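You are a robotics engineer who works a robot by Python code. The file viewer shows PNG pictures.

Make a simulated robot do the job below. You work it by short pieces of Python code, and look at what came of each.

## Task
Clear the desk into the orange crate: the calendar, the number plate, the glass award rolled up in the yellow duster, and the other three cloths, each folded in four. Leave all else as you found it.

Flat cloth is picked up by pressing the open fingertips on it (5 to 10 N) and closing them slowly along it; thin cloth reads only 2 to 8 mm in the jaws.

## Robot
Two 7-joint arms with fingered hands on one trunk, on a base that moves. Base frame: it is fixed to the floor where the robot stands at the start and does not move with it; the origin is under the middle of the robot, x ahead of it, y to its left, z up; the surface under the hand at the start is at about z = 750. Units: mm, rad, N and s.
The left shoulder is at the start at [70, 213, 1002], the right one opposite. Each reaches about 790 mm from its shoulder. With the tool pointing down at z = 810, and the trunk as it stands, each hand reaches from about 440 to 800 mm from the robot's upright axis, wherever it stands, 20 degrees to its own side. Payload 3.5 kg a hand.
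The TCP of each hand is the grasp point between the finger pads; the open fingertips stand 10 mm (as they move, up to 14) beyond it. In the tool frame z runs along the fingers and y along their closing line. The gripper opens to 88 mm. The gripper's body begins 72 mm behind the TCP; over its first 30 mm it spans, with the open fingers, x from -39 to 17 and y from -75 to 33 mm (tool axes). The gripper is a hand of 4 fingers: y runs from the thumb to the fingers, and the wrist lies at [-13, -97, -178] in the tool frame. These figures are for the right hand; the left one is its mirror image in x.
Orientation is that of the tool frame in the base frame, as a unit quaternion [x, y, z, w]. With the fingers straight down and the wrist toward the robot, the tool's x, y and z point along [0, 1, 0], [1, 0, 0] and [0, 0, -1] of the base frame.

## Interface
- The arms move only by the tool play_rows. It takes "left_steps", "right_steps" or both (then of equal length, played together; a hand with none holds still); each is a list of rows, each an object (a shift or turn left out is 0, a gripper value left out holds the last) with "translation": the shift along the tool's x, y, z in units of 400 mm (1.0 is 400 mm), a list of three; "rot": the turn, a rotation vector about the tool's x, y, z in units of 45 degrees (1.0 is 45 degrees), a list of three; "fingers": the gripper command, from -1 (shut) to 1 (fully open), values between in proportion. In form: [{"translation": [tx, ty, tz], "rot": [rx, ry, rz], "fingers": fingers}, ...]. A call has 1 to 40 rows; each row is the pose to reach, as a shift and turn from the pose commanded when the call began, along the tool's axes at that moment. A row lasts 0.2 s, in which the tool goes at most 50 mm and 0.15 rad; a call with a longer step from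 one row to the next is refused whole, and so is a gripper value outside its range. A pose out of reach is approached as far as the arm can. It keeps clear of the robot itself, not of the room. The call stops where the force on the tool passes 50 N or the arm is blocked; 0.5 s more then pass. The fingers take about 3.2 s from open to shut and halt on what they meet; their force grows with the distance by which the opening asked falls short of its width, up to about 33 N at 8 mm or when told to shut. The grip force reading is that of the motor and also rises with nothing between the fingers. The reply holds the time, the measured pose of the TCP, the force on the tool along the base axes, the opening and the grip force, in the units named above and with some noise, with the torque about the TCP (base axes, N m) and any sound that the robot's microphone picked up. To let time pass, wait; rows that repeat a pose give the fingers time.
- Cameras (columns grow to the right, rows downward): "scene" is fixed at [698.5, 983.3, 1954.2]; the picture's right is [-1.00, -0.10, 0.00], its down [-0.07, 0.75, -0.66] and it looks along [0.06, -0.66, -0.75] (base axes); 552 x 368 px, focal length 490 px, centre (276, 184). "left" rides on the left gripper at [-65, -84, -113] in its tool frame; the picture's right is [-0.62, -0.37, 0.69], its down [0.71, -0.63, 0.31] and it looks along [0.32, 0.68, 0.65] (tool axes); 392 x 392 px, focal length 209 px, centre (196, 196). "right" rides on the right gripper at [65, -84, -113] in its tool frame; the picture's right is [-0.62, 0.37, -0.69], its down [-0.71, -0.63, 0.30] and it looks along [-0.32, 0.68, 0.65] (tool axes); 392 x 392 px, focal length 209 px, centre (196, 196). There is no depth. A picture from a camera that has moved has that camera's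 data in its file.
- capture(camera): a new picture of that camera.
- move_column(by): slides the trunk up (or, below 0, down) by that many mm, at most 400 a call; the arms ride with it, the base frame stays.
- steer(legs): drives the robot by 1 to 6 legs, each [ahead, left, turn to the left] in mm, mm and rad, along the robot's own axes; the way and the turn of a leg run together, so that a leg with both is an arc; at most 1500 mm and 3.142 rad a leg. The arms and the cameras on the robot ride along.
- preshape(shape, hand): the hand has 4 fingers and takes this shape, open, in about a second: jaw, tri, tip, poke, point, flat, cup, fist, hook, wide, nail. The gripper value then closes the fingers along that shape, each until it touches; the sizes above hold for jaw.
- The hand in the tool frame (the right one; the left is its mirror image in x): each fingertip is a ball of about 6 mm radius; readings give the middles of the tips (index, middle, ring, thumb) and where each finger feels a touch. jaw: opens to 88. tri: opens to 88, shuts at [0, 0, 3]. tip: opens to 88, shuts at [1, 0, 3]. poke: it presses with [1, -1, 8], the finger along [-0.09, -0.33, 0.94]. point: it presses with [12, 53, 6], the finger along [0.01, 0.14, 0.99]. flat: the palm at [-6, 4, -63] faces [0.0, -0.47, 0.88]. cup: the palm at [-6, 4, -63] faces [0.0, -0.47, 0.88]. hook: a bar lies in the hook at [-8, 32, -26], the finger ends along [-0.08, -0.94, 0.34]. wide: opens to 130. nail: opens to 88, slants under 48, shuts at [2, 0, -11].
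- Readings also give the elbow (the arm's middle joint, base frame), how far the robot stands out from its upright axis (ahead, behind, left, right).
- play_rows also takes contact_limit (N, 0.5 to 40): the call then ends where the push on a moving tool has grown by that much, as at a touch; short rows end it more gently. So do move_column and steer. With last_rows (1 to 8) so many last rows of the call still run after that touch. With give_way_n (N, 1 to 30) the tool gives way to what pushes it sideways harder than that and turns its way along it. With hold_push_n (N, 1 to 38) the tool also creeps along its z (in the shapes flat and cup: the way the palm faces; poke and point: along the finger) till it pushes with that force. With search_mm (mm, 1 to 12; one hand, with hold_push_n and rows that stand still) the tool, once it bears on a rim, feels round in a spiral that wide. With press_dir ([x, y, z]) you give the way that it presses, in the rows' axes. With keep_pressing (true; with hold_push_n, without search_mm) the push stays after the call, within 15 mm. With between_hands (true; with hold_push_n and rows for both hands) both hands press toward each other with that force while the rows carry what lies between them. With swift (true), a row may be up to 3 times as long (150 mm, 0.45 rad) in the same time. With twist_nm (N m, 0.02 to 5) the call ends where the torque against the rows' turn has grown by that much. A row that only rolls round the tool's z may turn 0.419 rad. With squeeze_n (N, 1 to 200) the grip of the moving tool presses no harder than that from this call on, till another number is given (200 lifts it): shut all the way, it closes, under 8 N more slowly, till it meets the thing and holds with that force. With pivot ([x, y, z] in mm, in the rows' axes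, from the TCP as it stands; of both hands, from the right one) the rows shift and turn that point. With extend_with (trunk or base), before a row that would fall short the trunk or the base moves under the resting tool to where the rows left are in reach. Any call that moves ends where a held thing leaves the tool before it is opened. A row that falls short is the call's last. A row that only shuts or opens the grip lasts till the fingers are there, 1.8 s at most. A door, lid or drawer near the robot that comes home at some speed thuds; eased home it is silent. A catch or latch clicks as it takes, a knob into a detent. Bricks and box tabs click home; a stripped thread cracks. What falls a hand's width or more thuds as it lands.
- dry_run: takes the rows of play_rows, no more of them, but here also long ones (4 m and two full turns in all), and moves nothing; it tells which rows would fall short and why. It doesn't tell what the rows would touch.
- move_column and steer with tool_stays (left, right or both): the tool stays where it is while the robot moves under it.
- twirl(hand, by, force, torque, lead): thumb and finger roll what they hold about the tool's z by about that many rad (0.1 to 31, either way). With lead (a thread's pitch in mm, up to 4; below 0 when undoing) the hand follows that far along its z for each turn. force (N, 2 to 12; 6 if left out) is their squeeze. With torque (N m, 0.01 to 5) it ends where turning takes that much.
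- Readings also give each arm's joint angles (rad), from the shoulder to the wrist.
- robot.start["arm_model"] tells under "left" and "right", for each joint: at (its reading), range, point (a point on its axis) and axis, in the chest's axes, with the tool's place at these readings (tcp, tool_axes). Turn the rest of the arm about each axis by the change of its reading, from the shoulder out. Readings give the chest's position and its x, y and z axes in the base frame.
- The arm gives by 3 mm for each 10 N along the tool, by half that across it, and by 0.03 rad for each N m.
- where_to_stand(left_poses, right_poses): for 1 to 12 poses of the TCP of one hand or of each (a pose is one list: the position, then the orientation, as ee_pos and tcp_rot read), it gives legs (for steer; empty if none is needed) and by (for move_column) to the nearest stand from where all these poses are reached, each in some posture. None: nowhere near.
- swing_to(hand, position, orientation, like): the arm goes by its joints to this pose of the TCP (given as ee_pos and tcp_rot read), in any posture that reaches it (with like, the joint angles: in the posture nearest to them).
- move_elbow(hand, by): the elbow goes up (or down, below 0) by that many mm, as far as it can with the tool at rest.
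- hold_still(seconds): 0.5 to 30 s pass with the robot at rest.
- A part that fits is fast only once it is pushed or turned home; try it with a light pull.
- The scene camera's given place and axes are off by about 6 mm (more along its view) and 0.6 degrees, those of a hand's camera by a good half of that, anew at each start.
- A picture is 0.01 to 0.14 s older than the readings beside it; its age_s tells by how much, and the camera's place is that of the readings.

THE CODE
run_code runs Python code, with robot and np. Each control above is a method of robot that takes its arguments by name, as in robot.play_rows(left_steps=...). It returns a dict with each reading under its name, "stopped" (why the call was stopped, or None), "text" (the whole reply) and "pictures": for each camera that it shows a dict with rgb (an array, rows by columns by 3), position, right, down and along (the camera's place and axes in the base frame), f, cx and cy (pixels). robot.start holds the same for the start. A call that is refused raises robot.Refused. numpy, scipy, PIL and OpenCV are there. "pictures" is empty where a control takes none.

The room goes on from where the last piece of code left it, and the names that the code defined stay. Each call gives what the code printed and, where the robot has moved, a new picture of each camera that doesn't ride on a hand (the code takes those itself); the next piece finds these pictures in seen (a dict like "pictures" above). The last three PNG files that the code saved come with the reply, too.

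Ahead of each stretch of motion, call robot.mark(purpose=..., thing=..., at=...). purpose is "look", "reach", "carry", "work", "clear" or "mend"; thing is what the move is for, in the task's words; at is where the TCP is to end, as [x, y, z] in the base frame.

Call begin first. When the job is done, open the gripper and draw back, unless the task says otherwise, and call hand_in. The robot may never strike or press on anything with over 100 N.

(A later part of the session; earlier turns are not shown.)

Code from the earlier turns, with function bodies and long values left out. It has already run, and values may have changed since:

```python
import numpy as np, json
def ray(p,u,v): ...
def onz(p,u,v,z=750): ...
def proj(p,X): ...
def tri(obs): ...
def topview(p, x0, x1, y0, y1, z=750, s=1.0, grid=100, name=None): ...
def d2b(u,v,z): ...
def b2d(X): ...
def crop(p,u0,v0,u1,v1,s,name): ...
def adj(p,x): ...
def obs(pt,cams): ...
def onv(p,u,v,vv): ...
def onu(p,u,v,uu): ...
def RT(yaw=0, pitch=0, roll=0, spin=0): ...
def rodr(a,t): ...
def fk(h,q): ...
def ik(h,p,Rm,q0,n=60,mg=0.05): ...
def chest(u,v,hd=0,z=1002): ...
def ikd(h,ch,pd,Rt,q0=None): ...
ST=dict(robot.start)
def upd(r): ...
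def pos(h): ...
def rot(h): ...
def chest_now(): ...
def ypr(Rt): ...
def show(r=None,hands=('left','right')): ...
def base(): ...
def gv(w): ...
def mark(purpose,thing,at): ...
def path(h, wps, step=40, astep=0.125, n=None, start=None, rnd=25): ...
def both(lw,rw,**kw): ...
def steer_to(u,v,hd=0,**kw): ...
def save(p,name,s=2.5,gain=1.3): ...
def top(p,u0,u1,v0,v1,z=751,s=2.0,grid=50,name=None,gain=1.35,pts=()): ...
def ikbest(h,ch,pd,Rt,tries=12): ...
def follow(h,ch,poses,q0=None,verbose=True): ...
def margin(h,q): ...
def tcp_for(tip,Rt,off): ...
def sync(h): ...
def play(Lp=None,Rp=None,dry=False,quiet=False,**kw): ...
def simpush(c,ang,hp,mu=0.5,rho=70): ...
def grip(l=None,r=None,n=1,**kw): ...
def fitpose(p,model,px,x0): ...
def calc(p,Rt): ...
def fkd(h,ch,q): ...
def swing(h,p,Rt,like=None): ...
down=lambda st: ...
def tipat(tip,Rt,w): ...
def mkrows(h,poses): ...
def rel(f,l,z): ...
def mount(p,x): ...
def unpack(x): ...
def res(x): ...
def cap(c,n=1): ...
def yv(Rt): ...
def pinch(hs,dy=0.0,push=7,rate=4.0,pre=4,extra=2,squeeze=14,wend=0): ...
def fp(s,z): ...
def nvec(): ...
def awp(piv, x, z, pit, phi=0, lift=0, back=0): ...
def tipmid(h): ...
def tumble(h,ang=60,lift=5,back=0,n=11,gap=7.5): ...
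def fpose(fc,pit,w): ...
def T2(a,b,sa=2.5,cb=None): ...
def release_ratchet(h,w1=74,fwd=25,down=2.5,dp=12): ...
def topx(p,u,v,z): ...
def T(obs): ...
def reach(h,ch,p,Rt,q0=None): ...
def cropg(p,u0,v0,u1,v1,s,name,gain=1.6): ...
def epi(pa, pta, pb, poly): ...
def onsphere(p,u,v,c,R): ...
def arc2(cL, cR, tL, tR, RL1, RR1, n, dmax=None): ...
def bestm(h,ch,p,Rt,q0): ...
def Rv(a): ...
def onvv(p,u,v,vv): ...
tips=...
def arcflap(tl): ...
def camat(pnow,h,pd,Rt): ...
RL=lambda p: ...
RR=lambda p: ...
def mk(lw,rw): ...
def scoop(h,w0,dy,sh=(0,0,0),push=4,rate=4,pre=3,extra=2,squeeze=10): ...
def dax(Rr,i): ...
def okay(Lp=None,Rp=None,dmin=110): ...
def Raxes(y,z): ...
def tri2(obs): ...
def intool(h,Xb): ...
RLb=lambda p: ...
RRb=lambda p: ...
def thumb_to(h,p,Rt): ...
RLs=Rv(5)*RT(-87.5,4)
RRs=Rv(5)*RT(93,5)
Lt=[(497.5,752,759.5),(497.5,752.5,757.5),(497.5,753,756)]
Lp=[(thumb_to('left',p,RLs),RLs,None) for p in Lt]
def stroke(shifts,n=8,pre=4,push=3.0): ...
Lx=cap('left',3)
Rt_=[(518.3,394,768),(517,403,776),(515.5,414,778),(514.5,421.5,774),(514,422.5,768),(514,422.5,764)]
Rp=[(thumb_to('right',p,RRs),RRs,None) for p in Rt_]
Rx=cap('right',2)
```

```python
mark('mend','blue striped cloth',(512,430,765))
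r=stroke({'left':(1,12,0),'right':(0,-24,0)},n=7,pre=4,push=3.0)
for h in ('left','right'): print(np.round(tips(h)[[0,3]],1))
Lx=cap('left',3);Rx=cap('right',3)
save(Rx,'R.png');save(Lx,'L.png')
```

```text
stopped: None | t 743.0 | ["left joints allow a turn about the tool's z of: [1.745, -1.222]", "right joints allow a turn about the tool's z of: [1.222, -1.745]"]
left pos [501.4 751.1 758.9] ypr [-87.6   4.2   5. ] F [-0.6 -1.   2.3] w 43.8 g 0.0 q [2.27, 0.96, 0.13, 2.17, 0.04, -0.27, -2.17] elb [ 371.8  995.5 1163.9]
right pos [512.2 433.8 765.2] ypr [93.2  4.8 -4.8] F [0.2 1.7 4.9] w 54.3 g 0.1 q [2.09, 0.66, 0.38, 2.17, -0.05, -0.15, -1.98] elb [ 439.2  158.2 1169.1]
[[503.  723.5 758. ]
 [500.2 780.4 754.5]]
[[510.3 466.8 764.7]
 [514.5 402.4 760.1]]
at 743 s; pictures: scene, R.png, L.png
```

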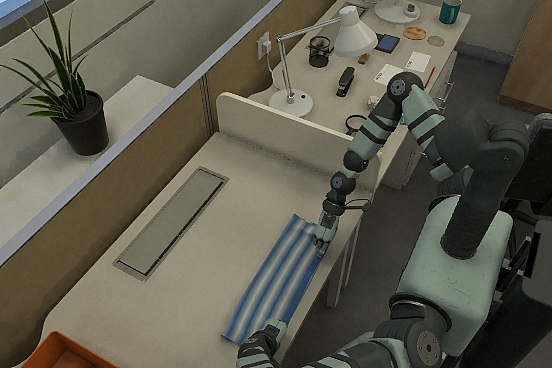

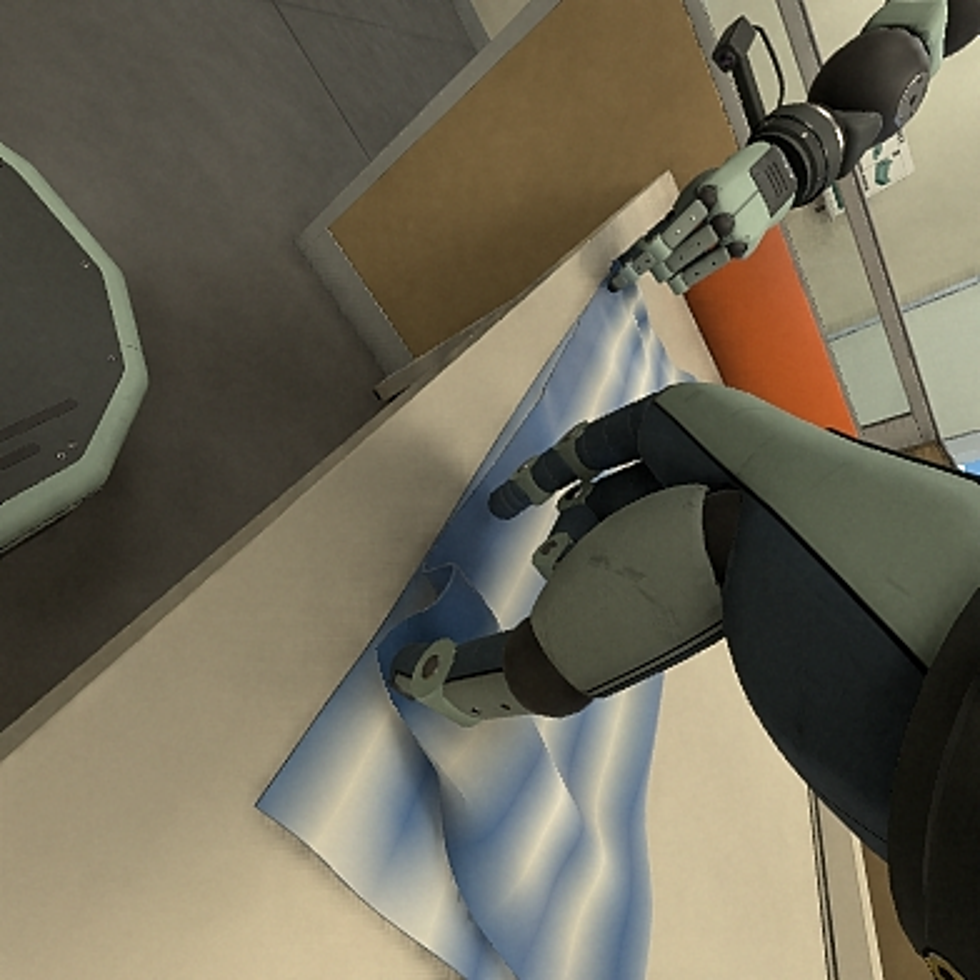

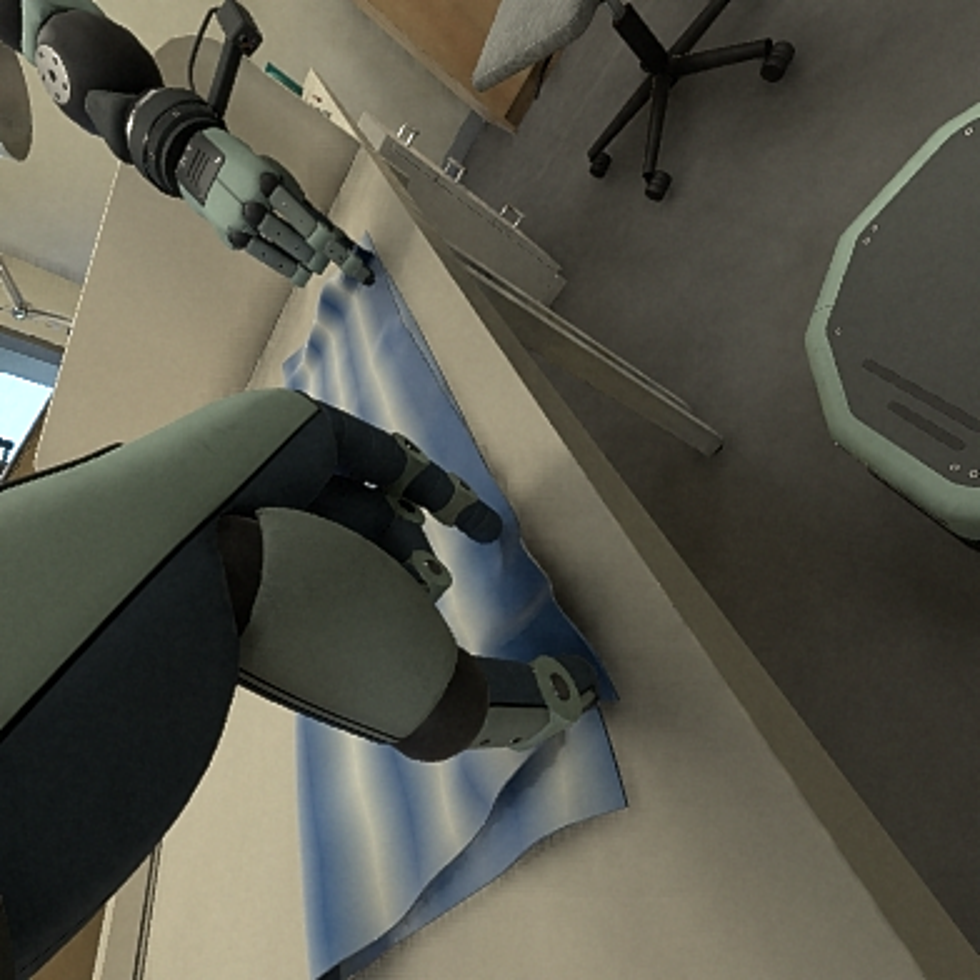

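```python
cl=b2d(onz(Lx,620/2.5,700/2.5,752));ll=b2d(onz(Lx,627/2.5,806/2.5,748));cr=b2d(onz(Rx,377/2.5,652/2.5,757));lr=b2d(onz(Rx,255/2.5,804/2.5,751))
print(cl.round(1),ll.round(1),cr.round(1),lr.round(1))
mark('mend','blue striped cloth',(513,404,765))
r=stroke({'left':(4,8,0),'right':(1,-30,0)},n=8,pre=0,push=2.5)
for h in ('left','right'): print(np.round(tips(h)[[0,3]],1))
Lx=cap('left',3);Rx=cap('right',3)
save(Rx,'R.png');save(Lx,'L.png')
```

```text
[488.4 790.6 752. ] [501.7 807.5 748. ] [503.6 400.9 757. ] [501.9 362.5 751. ]
stopped: None | t 745.1 | ["left joints allow a turn about the tool's z of: [1.745, -1.222]", "right joints allow a turn about the tool's z of: [1.222, -1.745]"]
left pos [505.9 759.  758.7] ypr [-87.6   4.2   5. ] F [-0.1 -0.9  1.9] w 42.8 g 0.0 q [2.28, 0.96, 0.12, 2.15, 0.04, -0.3, -2.18] elb [ 369.1  996.3 1163.9]
right pos [513.  402.8 764.3] ypr [93.2  4.8 -4.9] F [0.3 0.8 1.7] w 56.1 g 0.1 q [2.13, 0.73, 0.3, 2.15, -0.05, -0.23, -2.05] elb [ 422.9  140.5 1171. ]
[[507.6 731.4 757.8]
 [504.8 786.5 754.8]]
[[511.1 435.8 763.9]
 [514.9 369.1 757.6]]
at 745 s; pictures: scene, R.png, L.png
```

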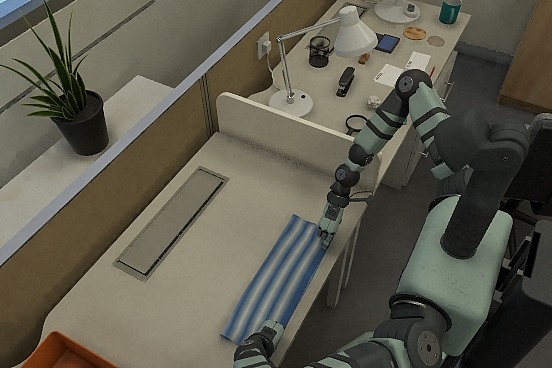

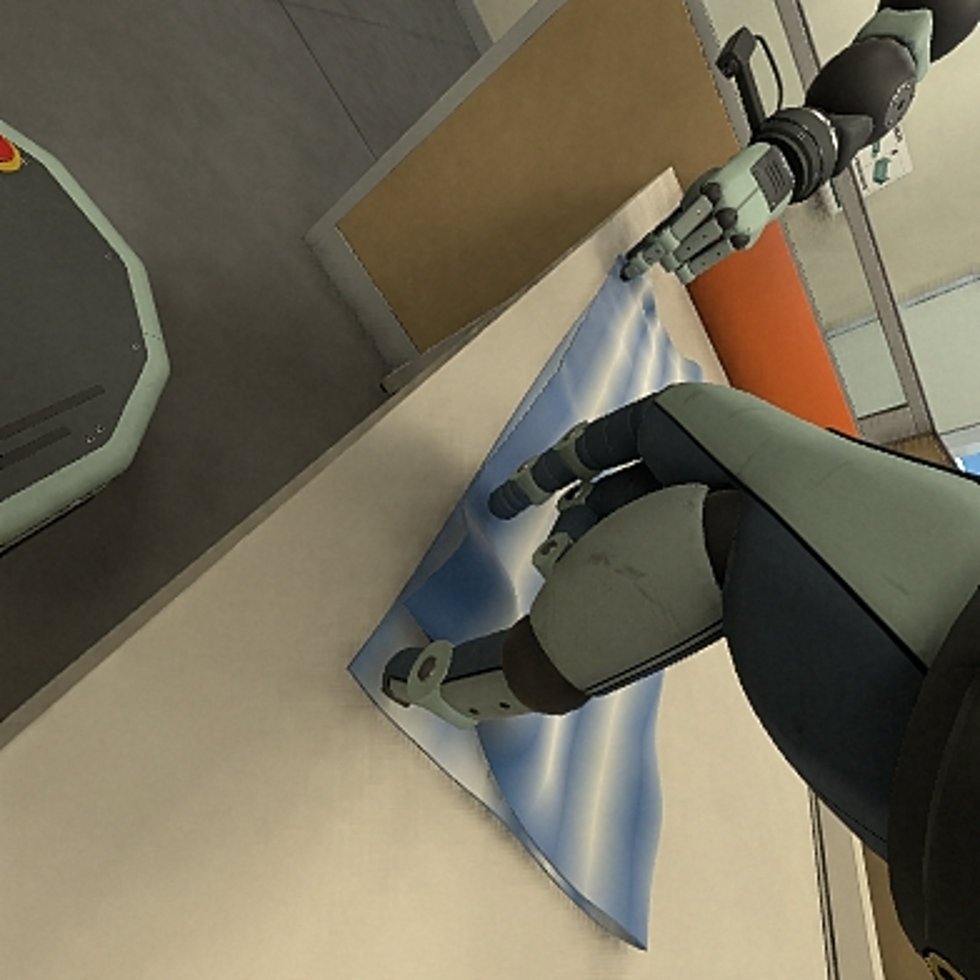

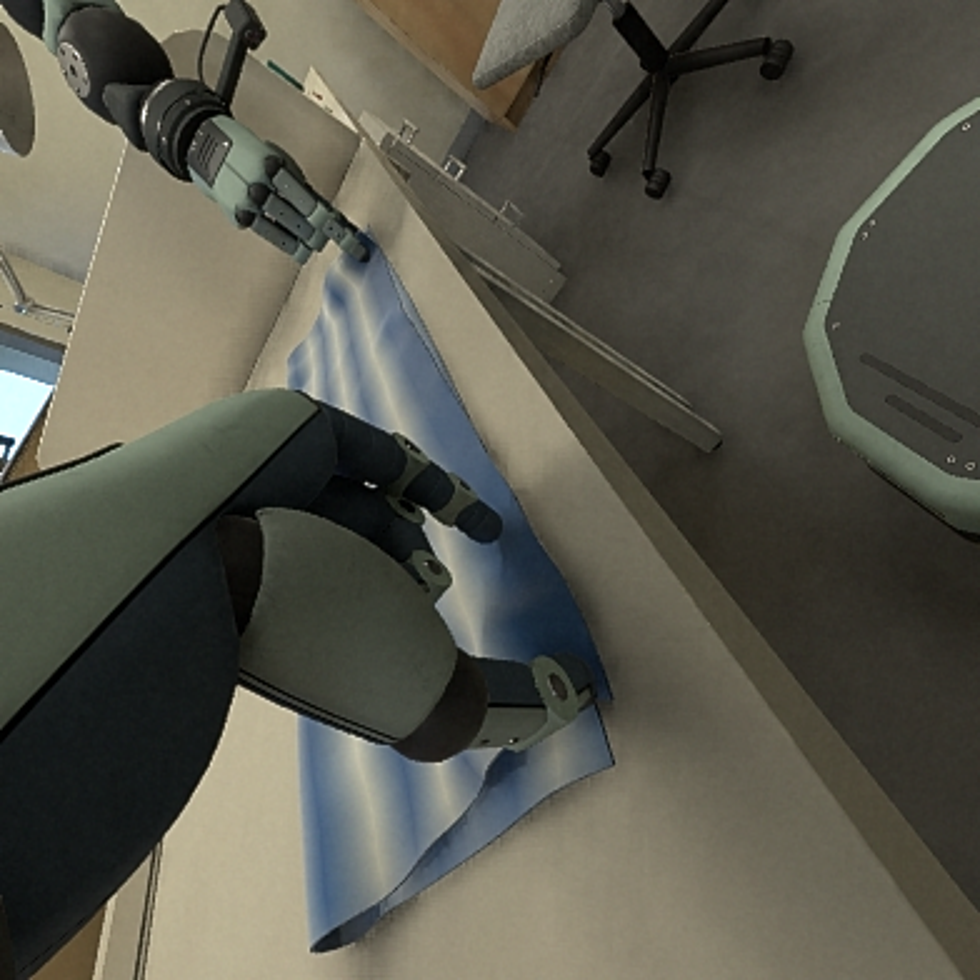

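```python
cl=b2d(onz(Lx,612/2.5,700/2.5,752));ll=b2d(onz(Lx,614/2.5,765/2.5,748));cr=b2d(onz(Rx,403/2.5,602/2.5,755));lr=b2d(onz(Rx,347/2.5,668/2.5,751))
print(cl.round(1),ll.round(1),cr.round(1),lr.round(1))
top(Rx,480,680,330,530,z=754,s=5,grid=20,name='tR.png');top(Lx,470,670,650,850,z=751,s=5,grid=20,name='tL.png')
```

```text
[494.7 797.2 752. ] [504.7 807.1 748. ] [503.4 385.7 755. ] [502.4 363.4 751. ]
at 745 s; pictures: tR.png, tL.png
```

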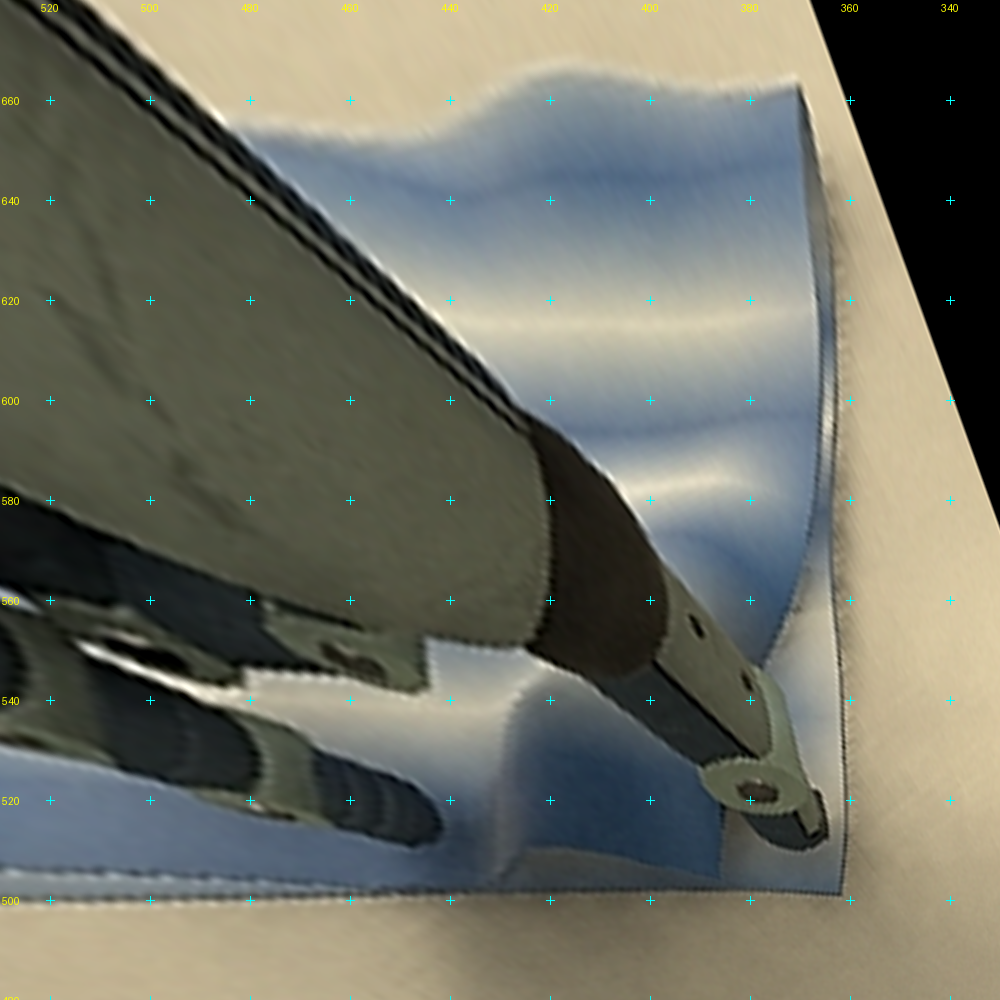

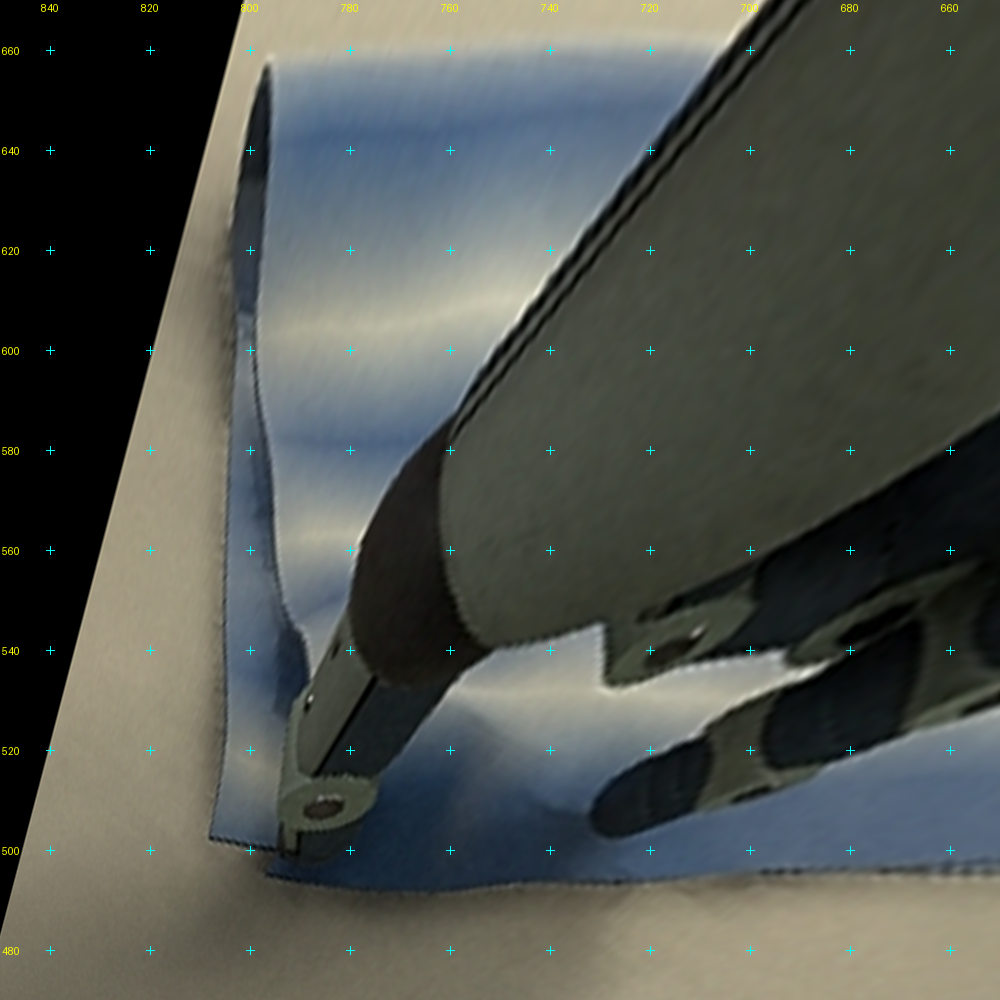

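```python
mark('mend','blue striped cloth',(512,412,764))
Rt_=[(515,372,765),(515,382,771),(514.5,394,771),(514,401,767),(514,402,762),(514,402,759.5)]
Rp=[(thumb_to('right',p,RRs),RRs,None) for p in Rt_]
r=play(None,Rp)
r=stroke({'left':(0,0,0),'right':(0,-24,0)},n=7,pre=3,push=3.5)
for h in ('left','right'): print(np.round(tips(h)[[0,3]],1))
Lx=cap('left',3);Rx=cap('right',3)
save(Rx,'R.png');save(Lx,'L.png')
```

```text
stopped: None | t 746.7 | ["right joints allow a turn about the tool's z of: [1.222, -1.745]"]
right pos [511.7 436.1 765.8] ypr [93.7  4.7 -4.8] F [0.3 0.4 1.1] w 54.7 g 0.0 q [2.09, 0.65, 0.37, 2.17, -0.06, -0.16, -1.98] elb [ 440.   160.8 1171. ]
stopped: None | t 749.2 | ["left joints allow a turn about the tool's z of: [1.745, -1.222]", "right joints allow a turn about the tool's z of: [1.222, -1.745]"]
left pos [506.2 758.8 758.6] ypr [-87.7   4.2   5. ] F [-0.  -0.7  3.6] w 42.1 g 0.0 q [2.27, 0.96, 0.12, 2.15, 0.04, -0.3, -2.18] elb [ 369.9  996.9 1163.9]
right pos [512.  412.9 764.5] ypr [93.7  4.7 -4.9] F [0.4 2.8 4.4] w 54.5 g 0.1 q [2.12, 0.7, 0.31, 2.16, -0.06, -0.21, -2.03] elb [ 429.5  147.6 1172. ]
[[507.7 731.2 757.7]
 [505.8 785.6 754.5]]
[[509.8 445.8 764. ]
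 [514.6 380.5 760.4]]
at 749 s; pictures: scene, R.png, L.png
```

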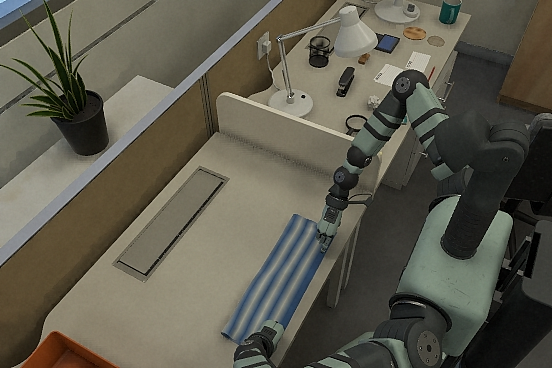

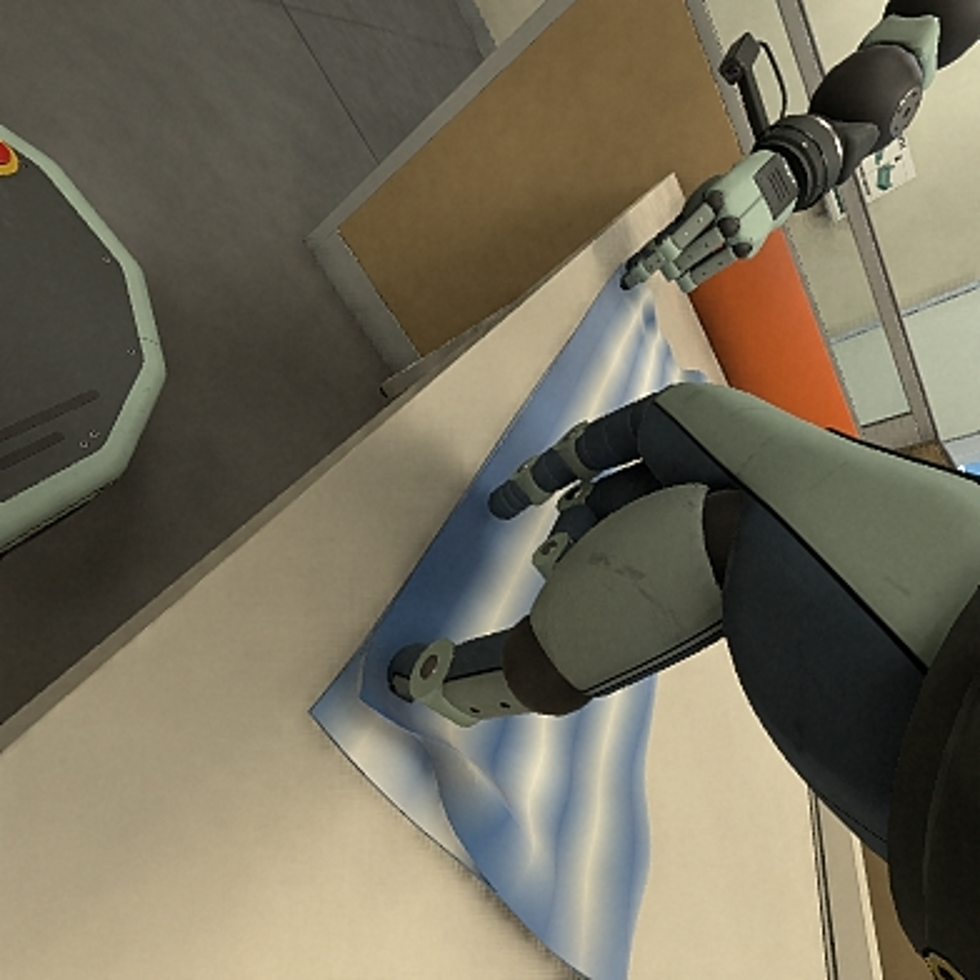

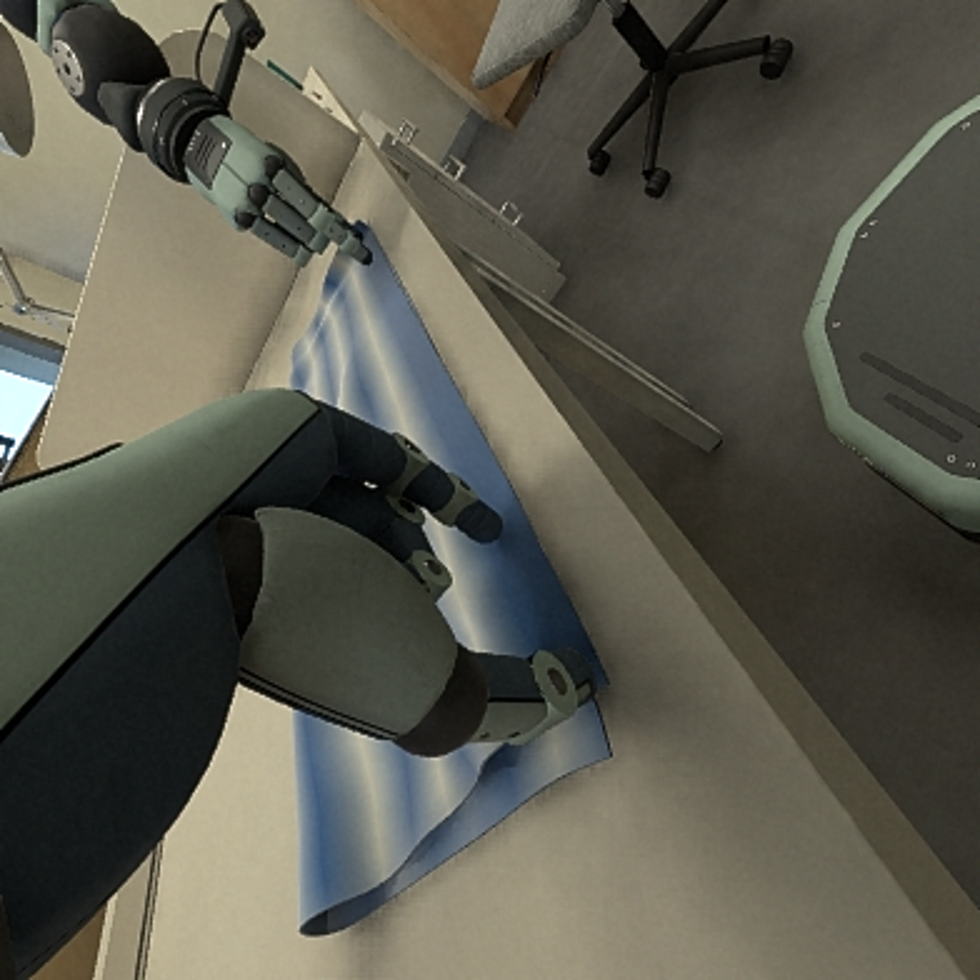

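```python
mark('clear','blue striped cloth',(560,660,850))
pl=pos('left');pr=pos('right')
Lp=[(pl+np.array(d),R_,None) for d,R_ in (((0,-1,7),RLs),((1,-3,22),RLs),((8,-16,50),Rv(4)*RT(-88,3)),((24,-45,75),Rv(2)*RT(-89,2)),((42,-78,88),RT(-90,1)),((54,-100,90),RT(-90)))]
Rp=[(pr+np.array(d),R_,None) for d,R_ in (((0,1,7),RRs),((0,2,22),RRs),((2,0,55),Rv(4)*RT(88,4)),((6,-8,95),Rv(2)*RT(82,3)),((10,-16,130),RT(76,1)),((12,-20,150),RT(71,0)))]
if okay(Lp,Rp): r=play(Lp,Rp)
r=upd(robot.preshape(shape='jaw',hand='left'))
Lx=cap('left',3);Rx=cap('right',3);Sx=cap('scene',3)
top(Rx,450,720,320,860,z=755,s=2.4,grid=20,name='tR.png');top(Lx,450,720,320,860,z=753,s=2.4,grid=20,name='tL.png');top(Sx,450,720,320,860,z=755,s=2.4,grid=50,name='tS.png')
```

```text
TCP spacing 276..344
dry 6 every row is in reach
stopped: None | t 751.5 | ["left joints allow a turn about the tool's z of: [1.92, -5.061]", "right joints allow a turn about the tool's z of: [0.524, -2.094]"]
left pos [559.6 659.3 847.5] ypr [-90.1  -0.2  -0.2] F [-0.5 -0.1  0.1] w 42.8 g 0.1 q [2.33, 0.6, 0.45, 2.05, 0.09, -0.43, -1.68] elb [ 420.3  911.7 1227.9]
right pos [523.8 392.5 915.3] ypr [70.9  0.  -0.1] F [0.3 0.4 0.6] w 55.9 g 0.0 q [2.75, 0.75, 0.29, 2.33, 0.18, -0.32, -1.39] elb [ 327.1  135.5 1269. ]
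at 753 s; pictures: scene, tR.png, tL.png, tS.png
```

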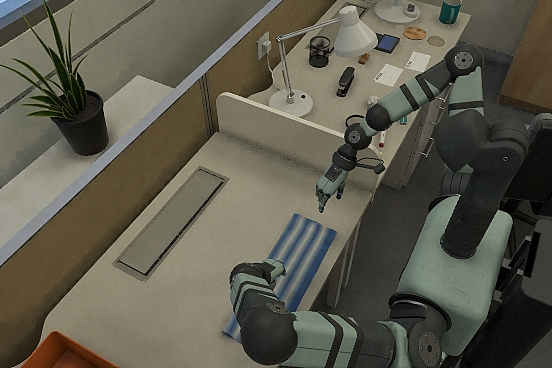

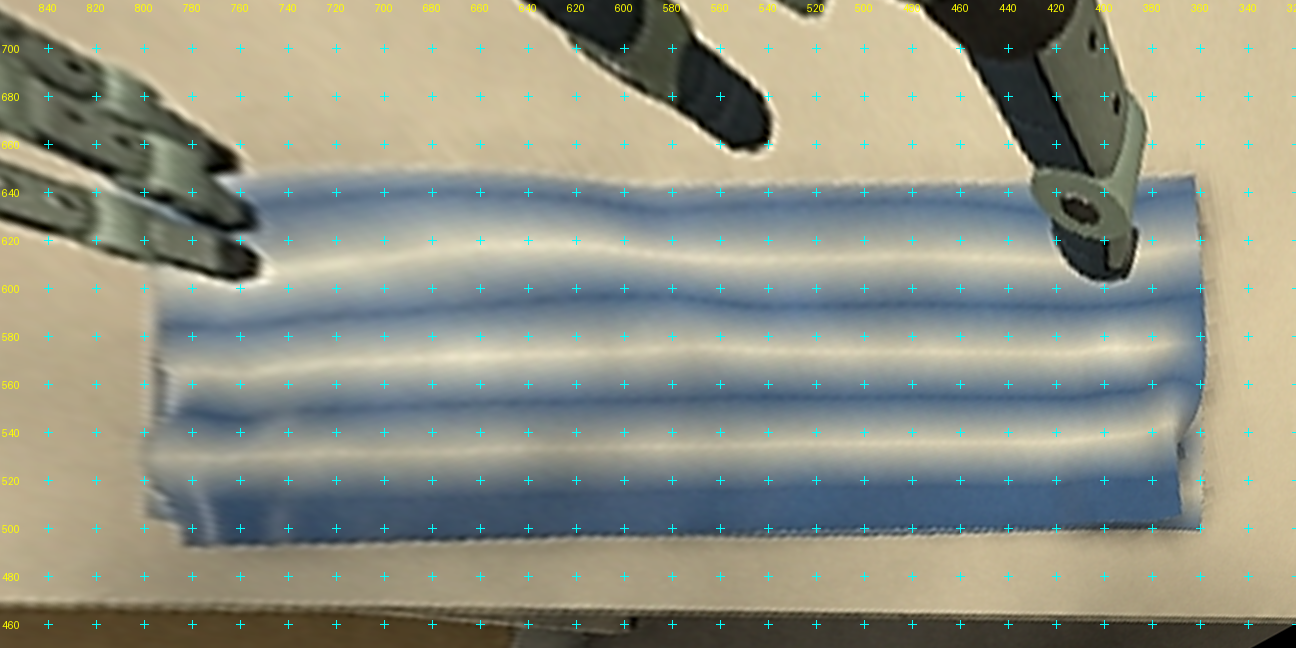

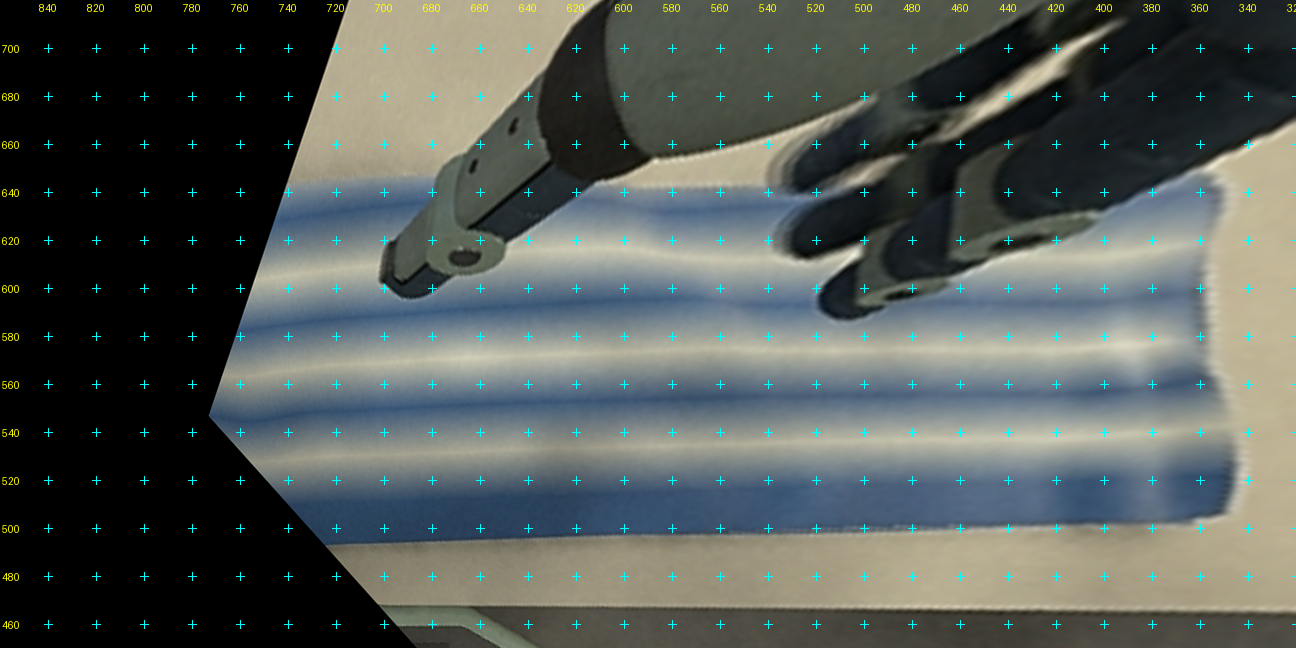

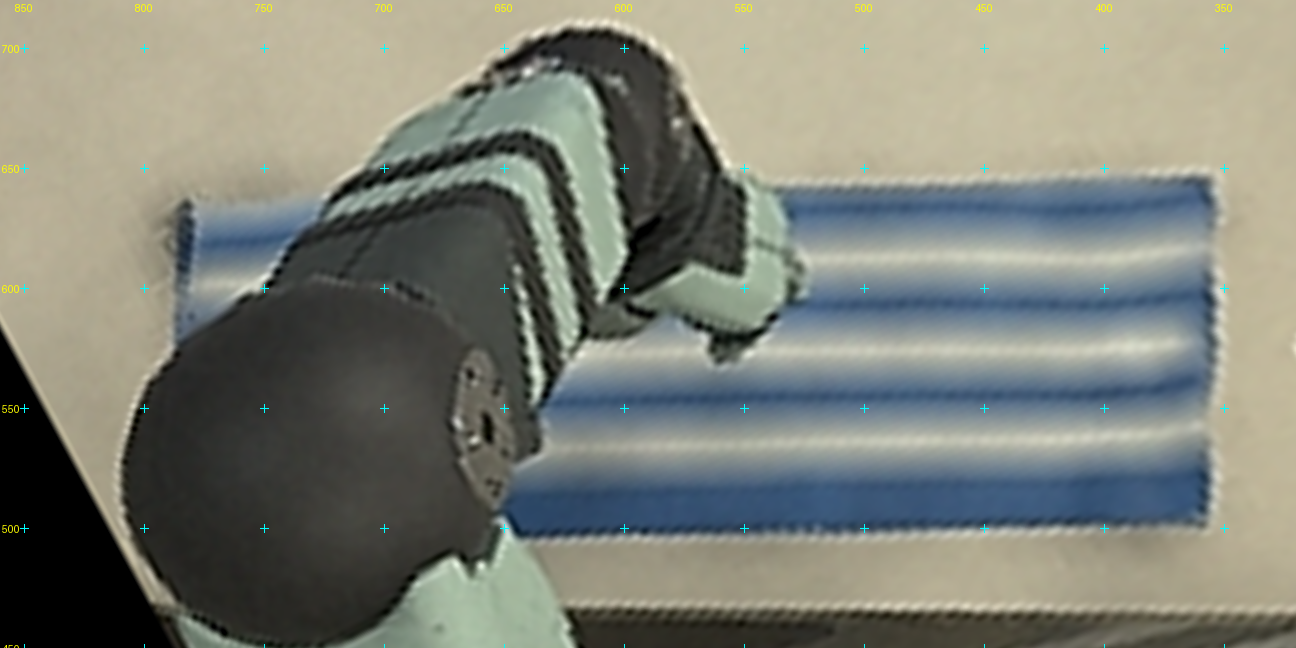

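```python
mark('reach','blue striped cloth',(566,578,762))
RLc=RT(-89)
Lp=path('left',[((564,600,825),RLc,gv(74)),((566,578,795),RLc,gv(70)),((566,578,766),RLc,gv(70),12)],step=28,rnd=20)
if okay(Lp,None,dmin=150): r=play(Lp,None)
print(np.round(tips('left'),1))
mark('work','blue striped cloth',(566,578,760))
r=pinch(['left'],dy=0,push=8,rate=5,pre=4,extra=2,squeeze=14)
Lx=cap('left',3);Rx=cap('right',3)
save(Rx,'R.png');save(Lx,'L.png')
```

```text
TCP spacing 226..267
left cmd off [ 0.6 -3.2  0.6]
left cmd off [ 0.6 -3.2  0.6]
stopped: None | t 754.5 | ["left joints allow a turn about the tool's z of: [1.745, -2.618]"]
left pos [565.4 581.  765.1] ypr [-89.4  -0.1   0.1] F [-0.2 -0.1 -0.2] w 69.7 g 0.0 q [2.0, 0.37, 0.58, 1.92, 0.03, -0.2, -1.62] elb [ 485.2  848.  1169. ]
[[561.3 540.6 761. ]
 [575.1 540.  762.3]
 [589.3 540.  765.2]
 [564.7 623.  763.2]]
stopped: None | t 761.2 | ["left joints allow a turn about the tool's z of: [1.745, -2.618]"]
left pos [565.4 578.4 755.5] ypr [-89.    0.7  -0.1] F [-0.3 -1.2  7.7] w 13.6 g 14.1 q [1.96, 0.36, 0.57, 1.9, 0.0, -0.18, -1.63] elb [ 488.7  847.2 1159.8]
[[-4.7, 11.9, 2.4], [8.7, 11.5, 1.9], [23.5, 8.7, 1.0], [-2.2, -2.4, -0.9]] None
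at 761 s; pictures: scene, R.png, L.png
```

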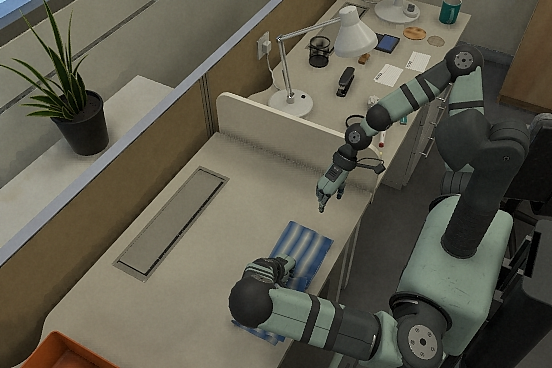

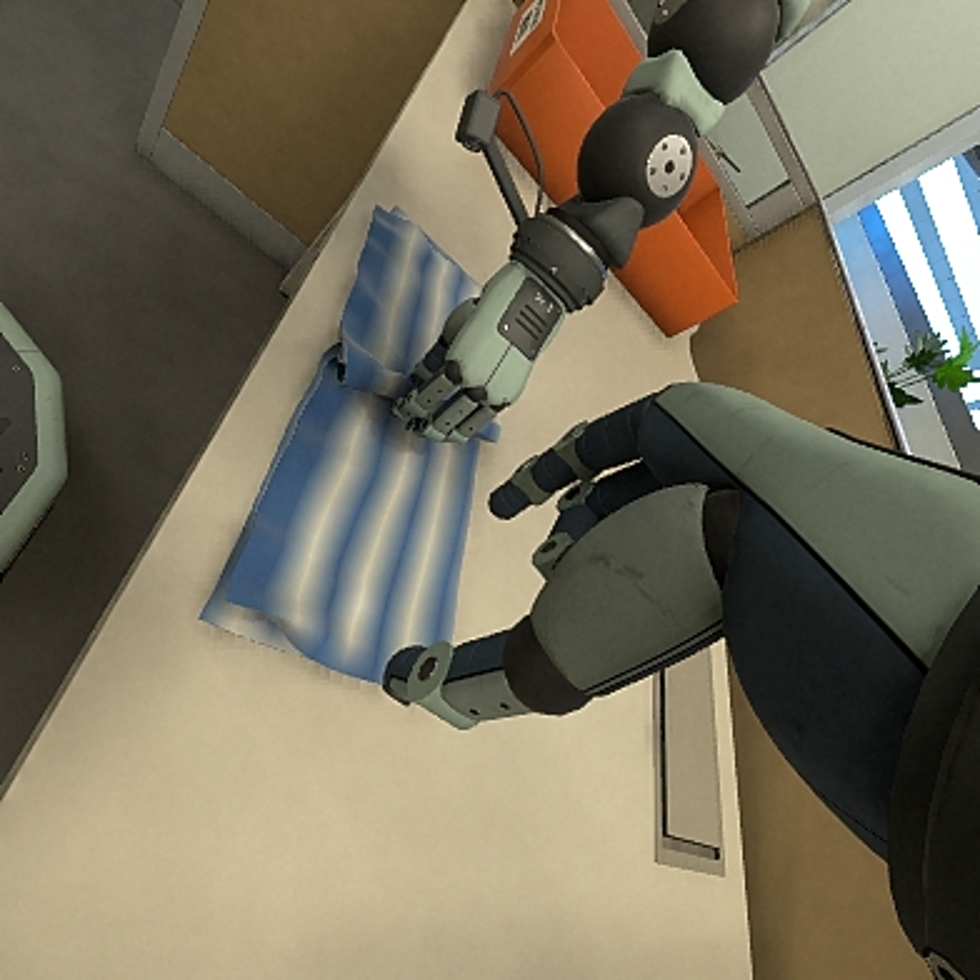

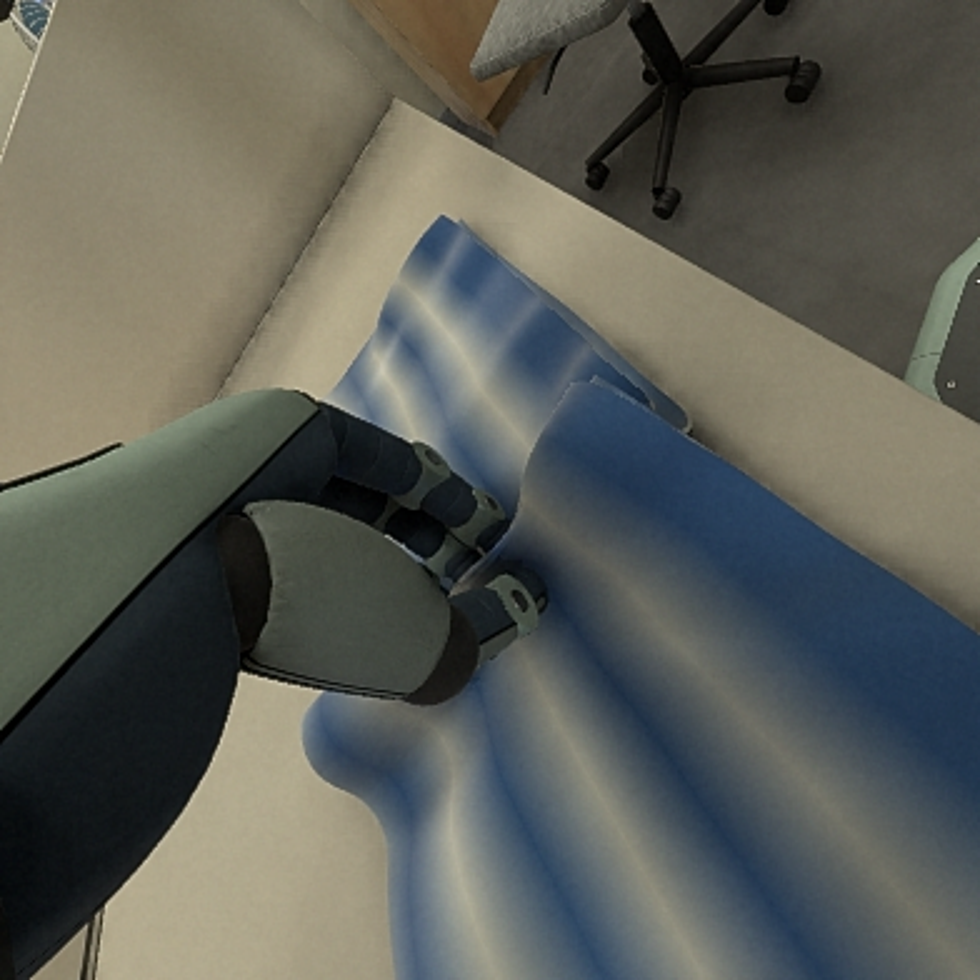

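```python
mark('carry','blue striped cloth',(566,580,850))
pl=pos('left')
Lp=[(pl+np.array([0,0,dz]),RLc,None) for dz in (6,15,28,45,65,90)]
r=play(Lp,None)
Lx=cap('left',3);Rx=cap('right',3)
save(Rx,'R.png');save(Lx,'L.png')
```

```text
left cmd off [ 0.1  2.2 -4.5]
stopped: None | t 762.9 | ["left joints allow a turn about the tool's z of: [1.745, -2.094]"]
left pos [564.9 577.9 845.7] ypr [-88.9  -0.3  -0.2] F [-0.2 -0.1 -0.3] w 8.4 g 13.7 q [2.22, 0.4, 0.62, 2.0, 0.08, -0.31, -1.48] elb [ 454.2  856.6 1225. ]
at 763 s; pictures: scene, R.png, L.png
```

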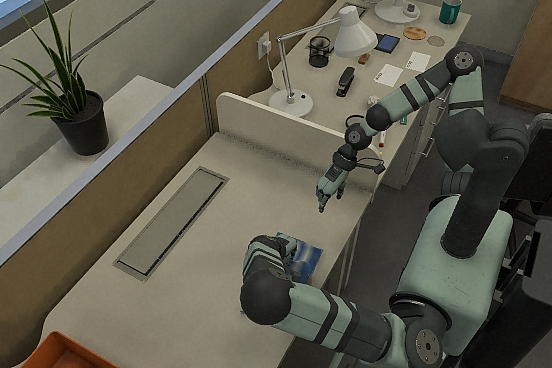

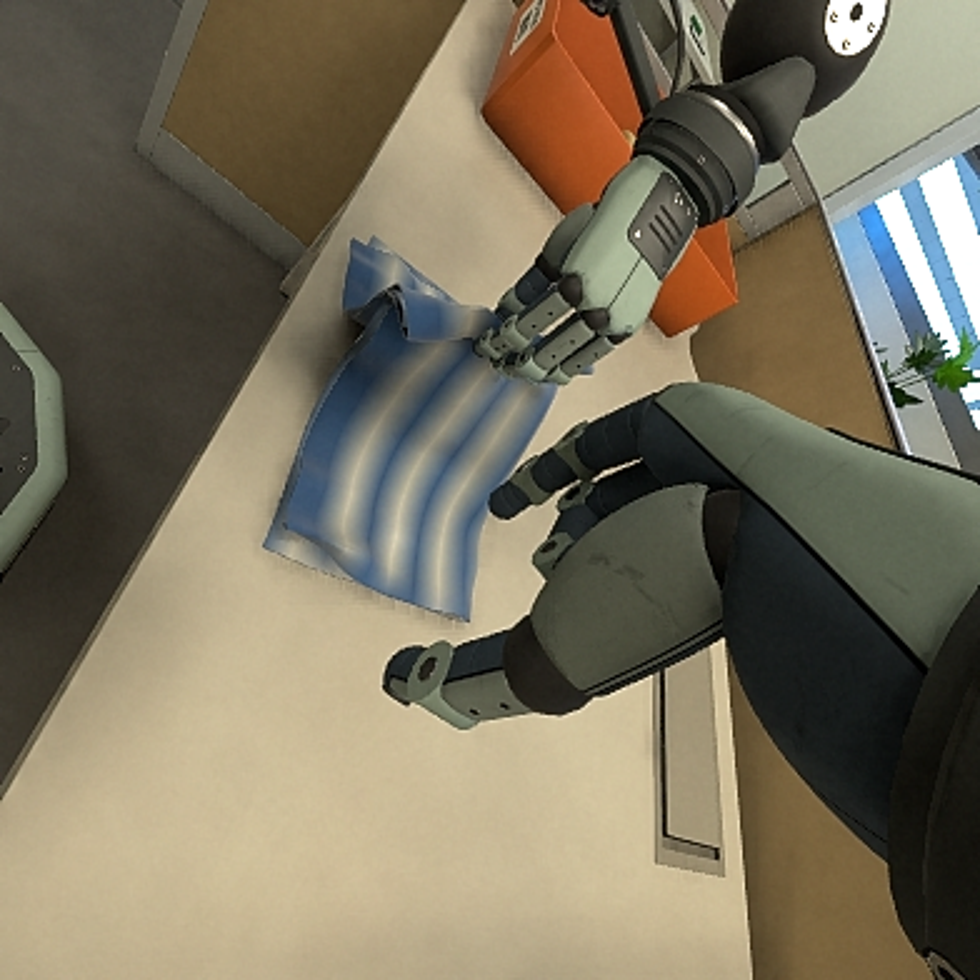

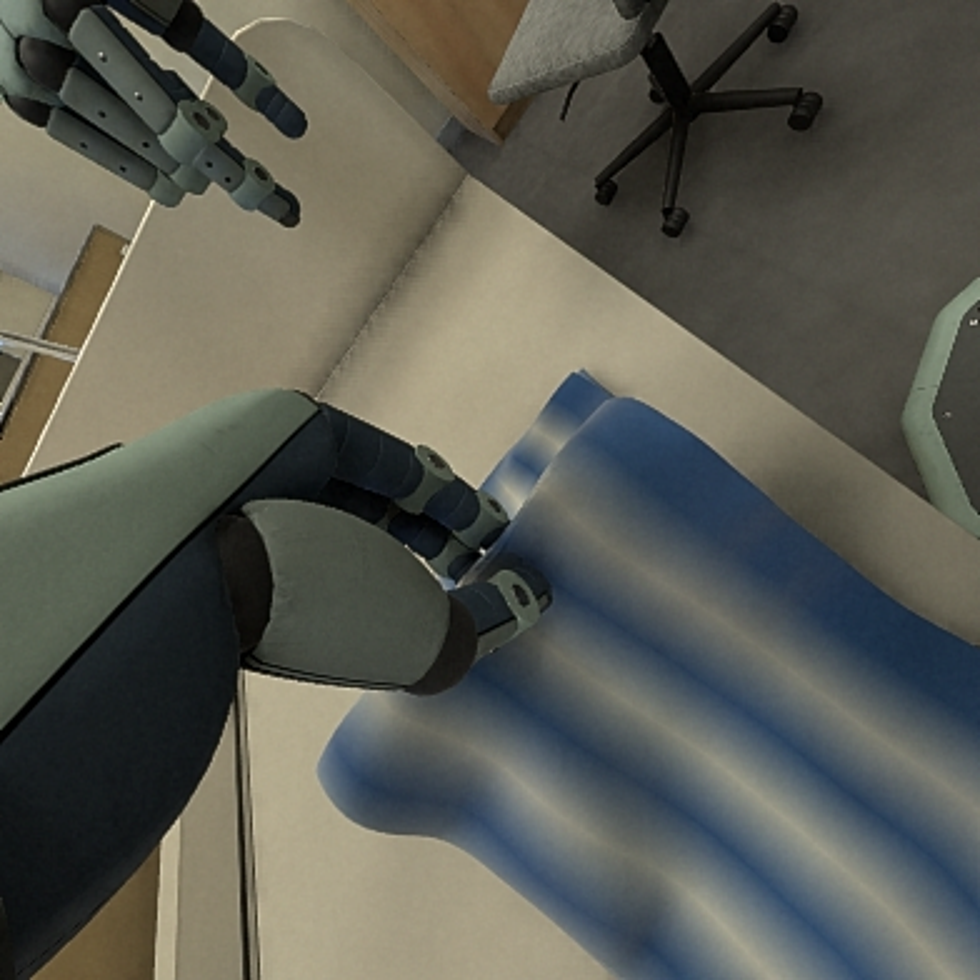

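```python
cropg(Rx,120,85,220,185,10,'cR.png',gain=1.8)
print(ST['left_fingertips'],ST['left_gripper_width'],ST['left_mean force'])
```

```text
[[-5.1, 12.6, 3.4], [9.5, 9.9, 2.3], [22.4, 6.5, 0.8], [-2.9, -1.9, 0.0]] 8.4 [-0.42, -0.39, 6.83]
at 763 s; pictures: cR.png
```

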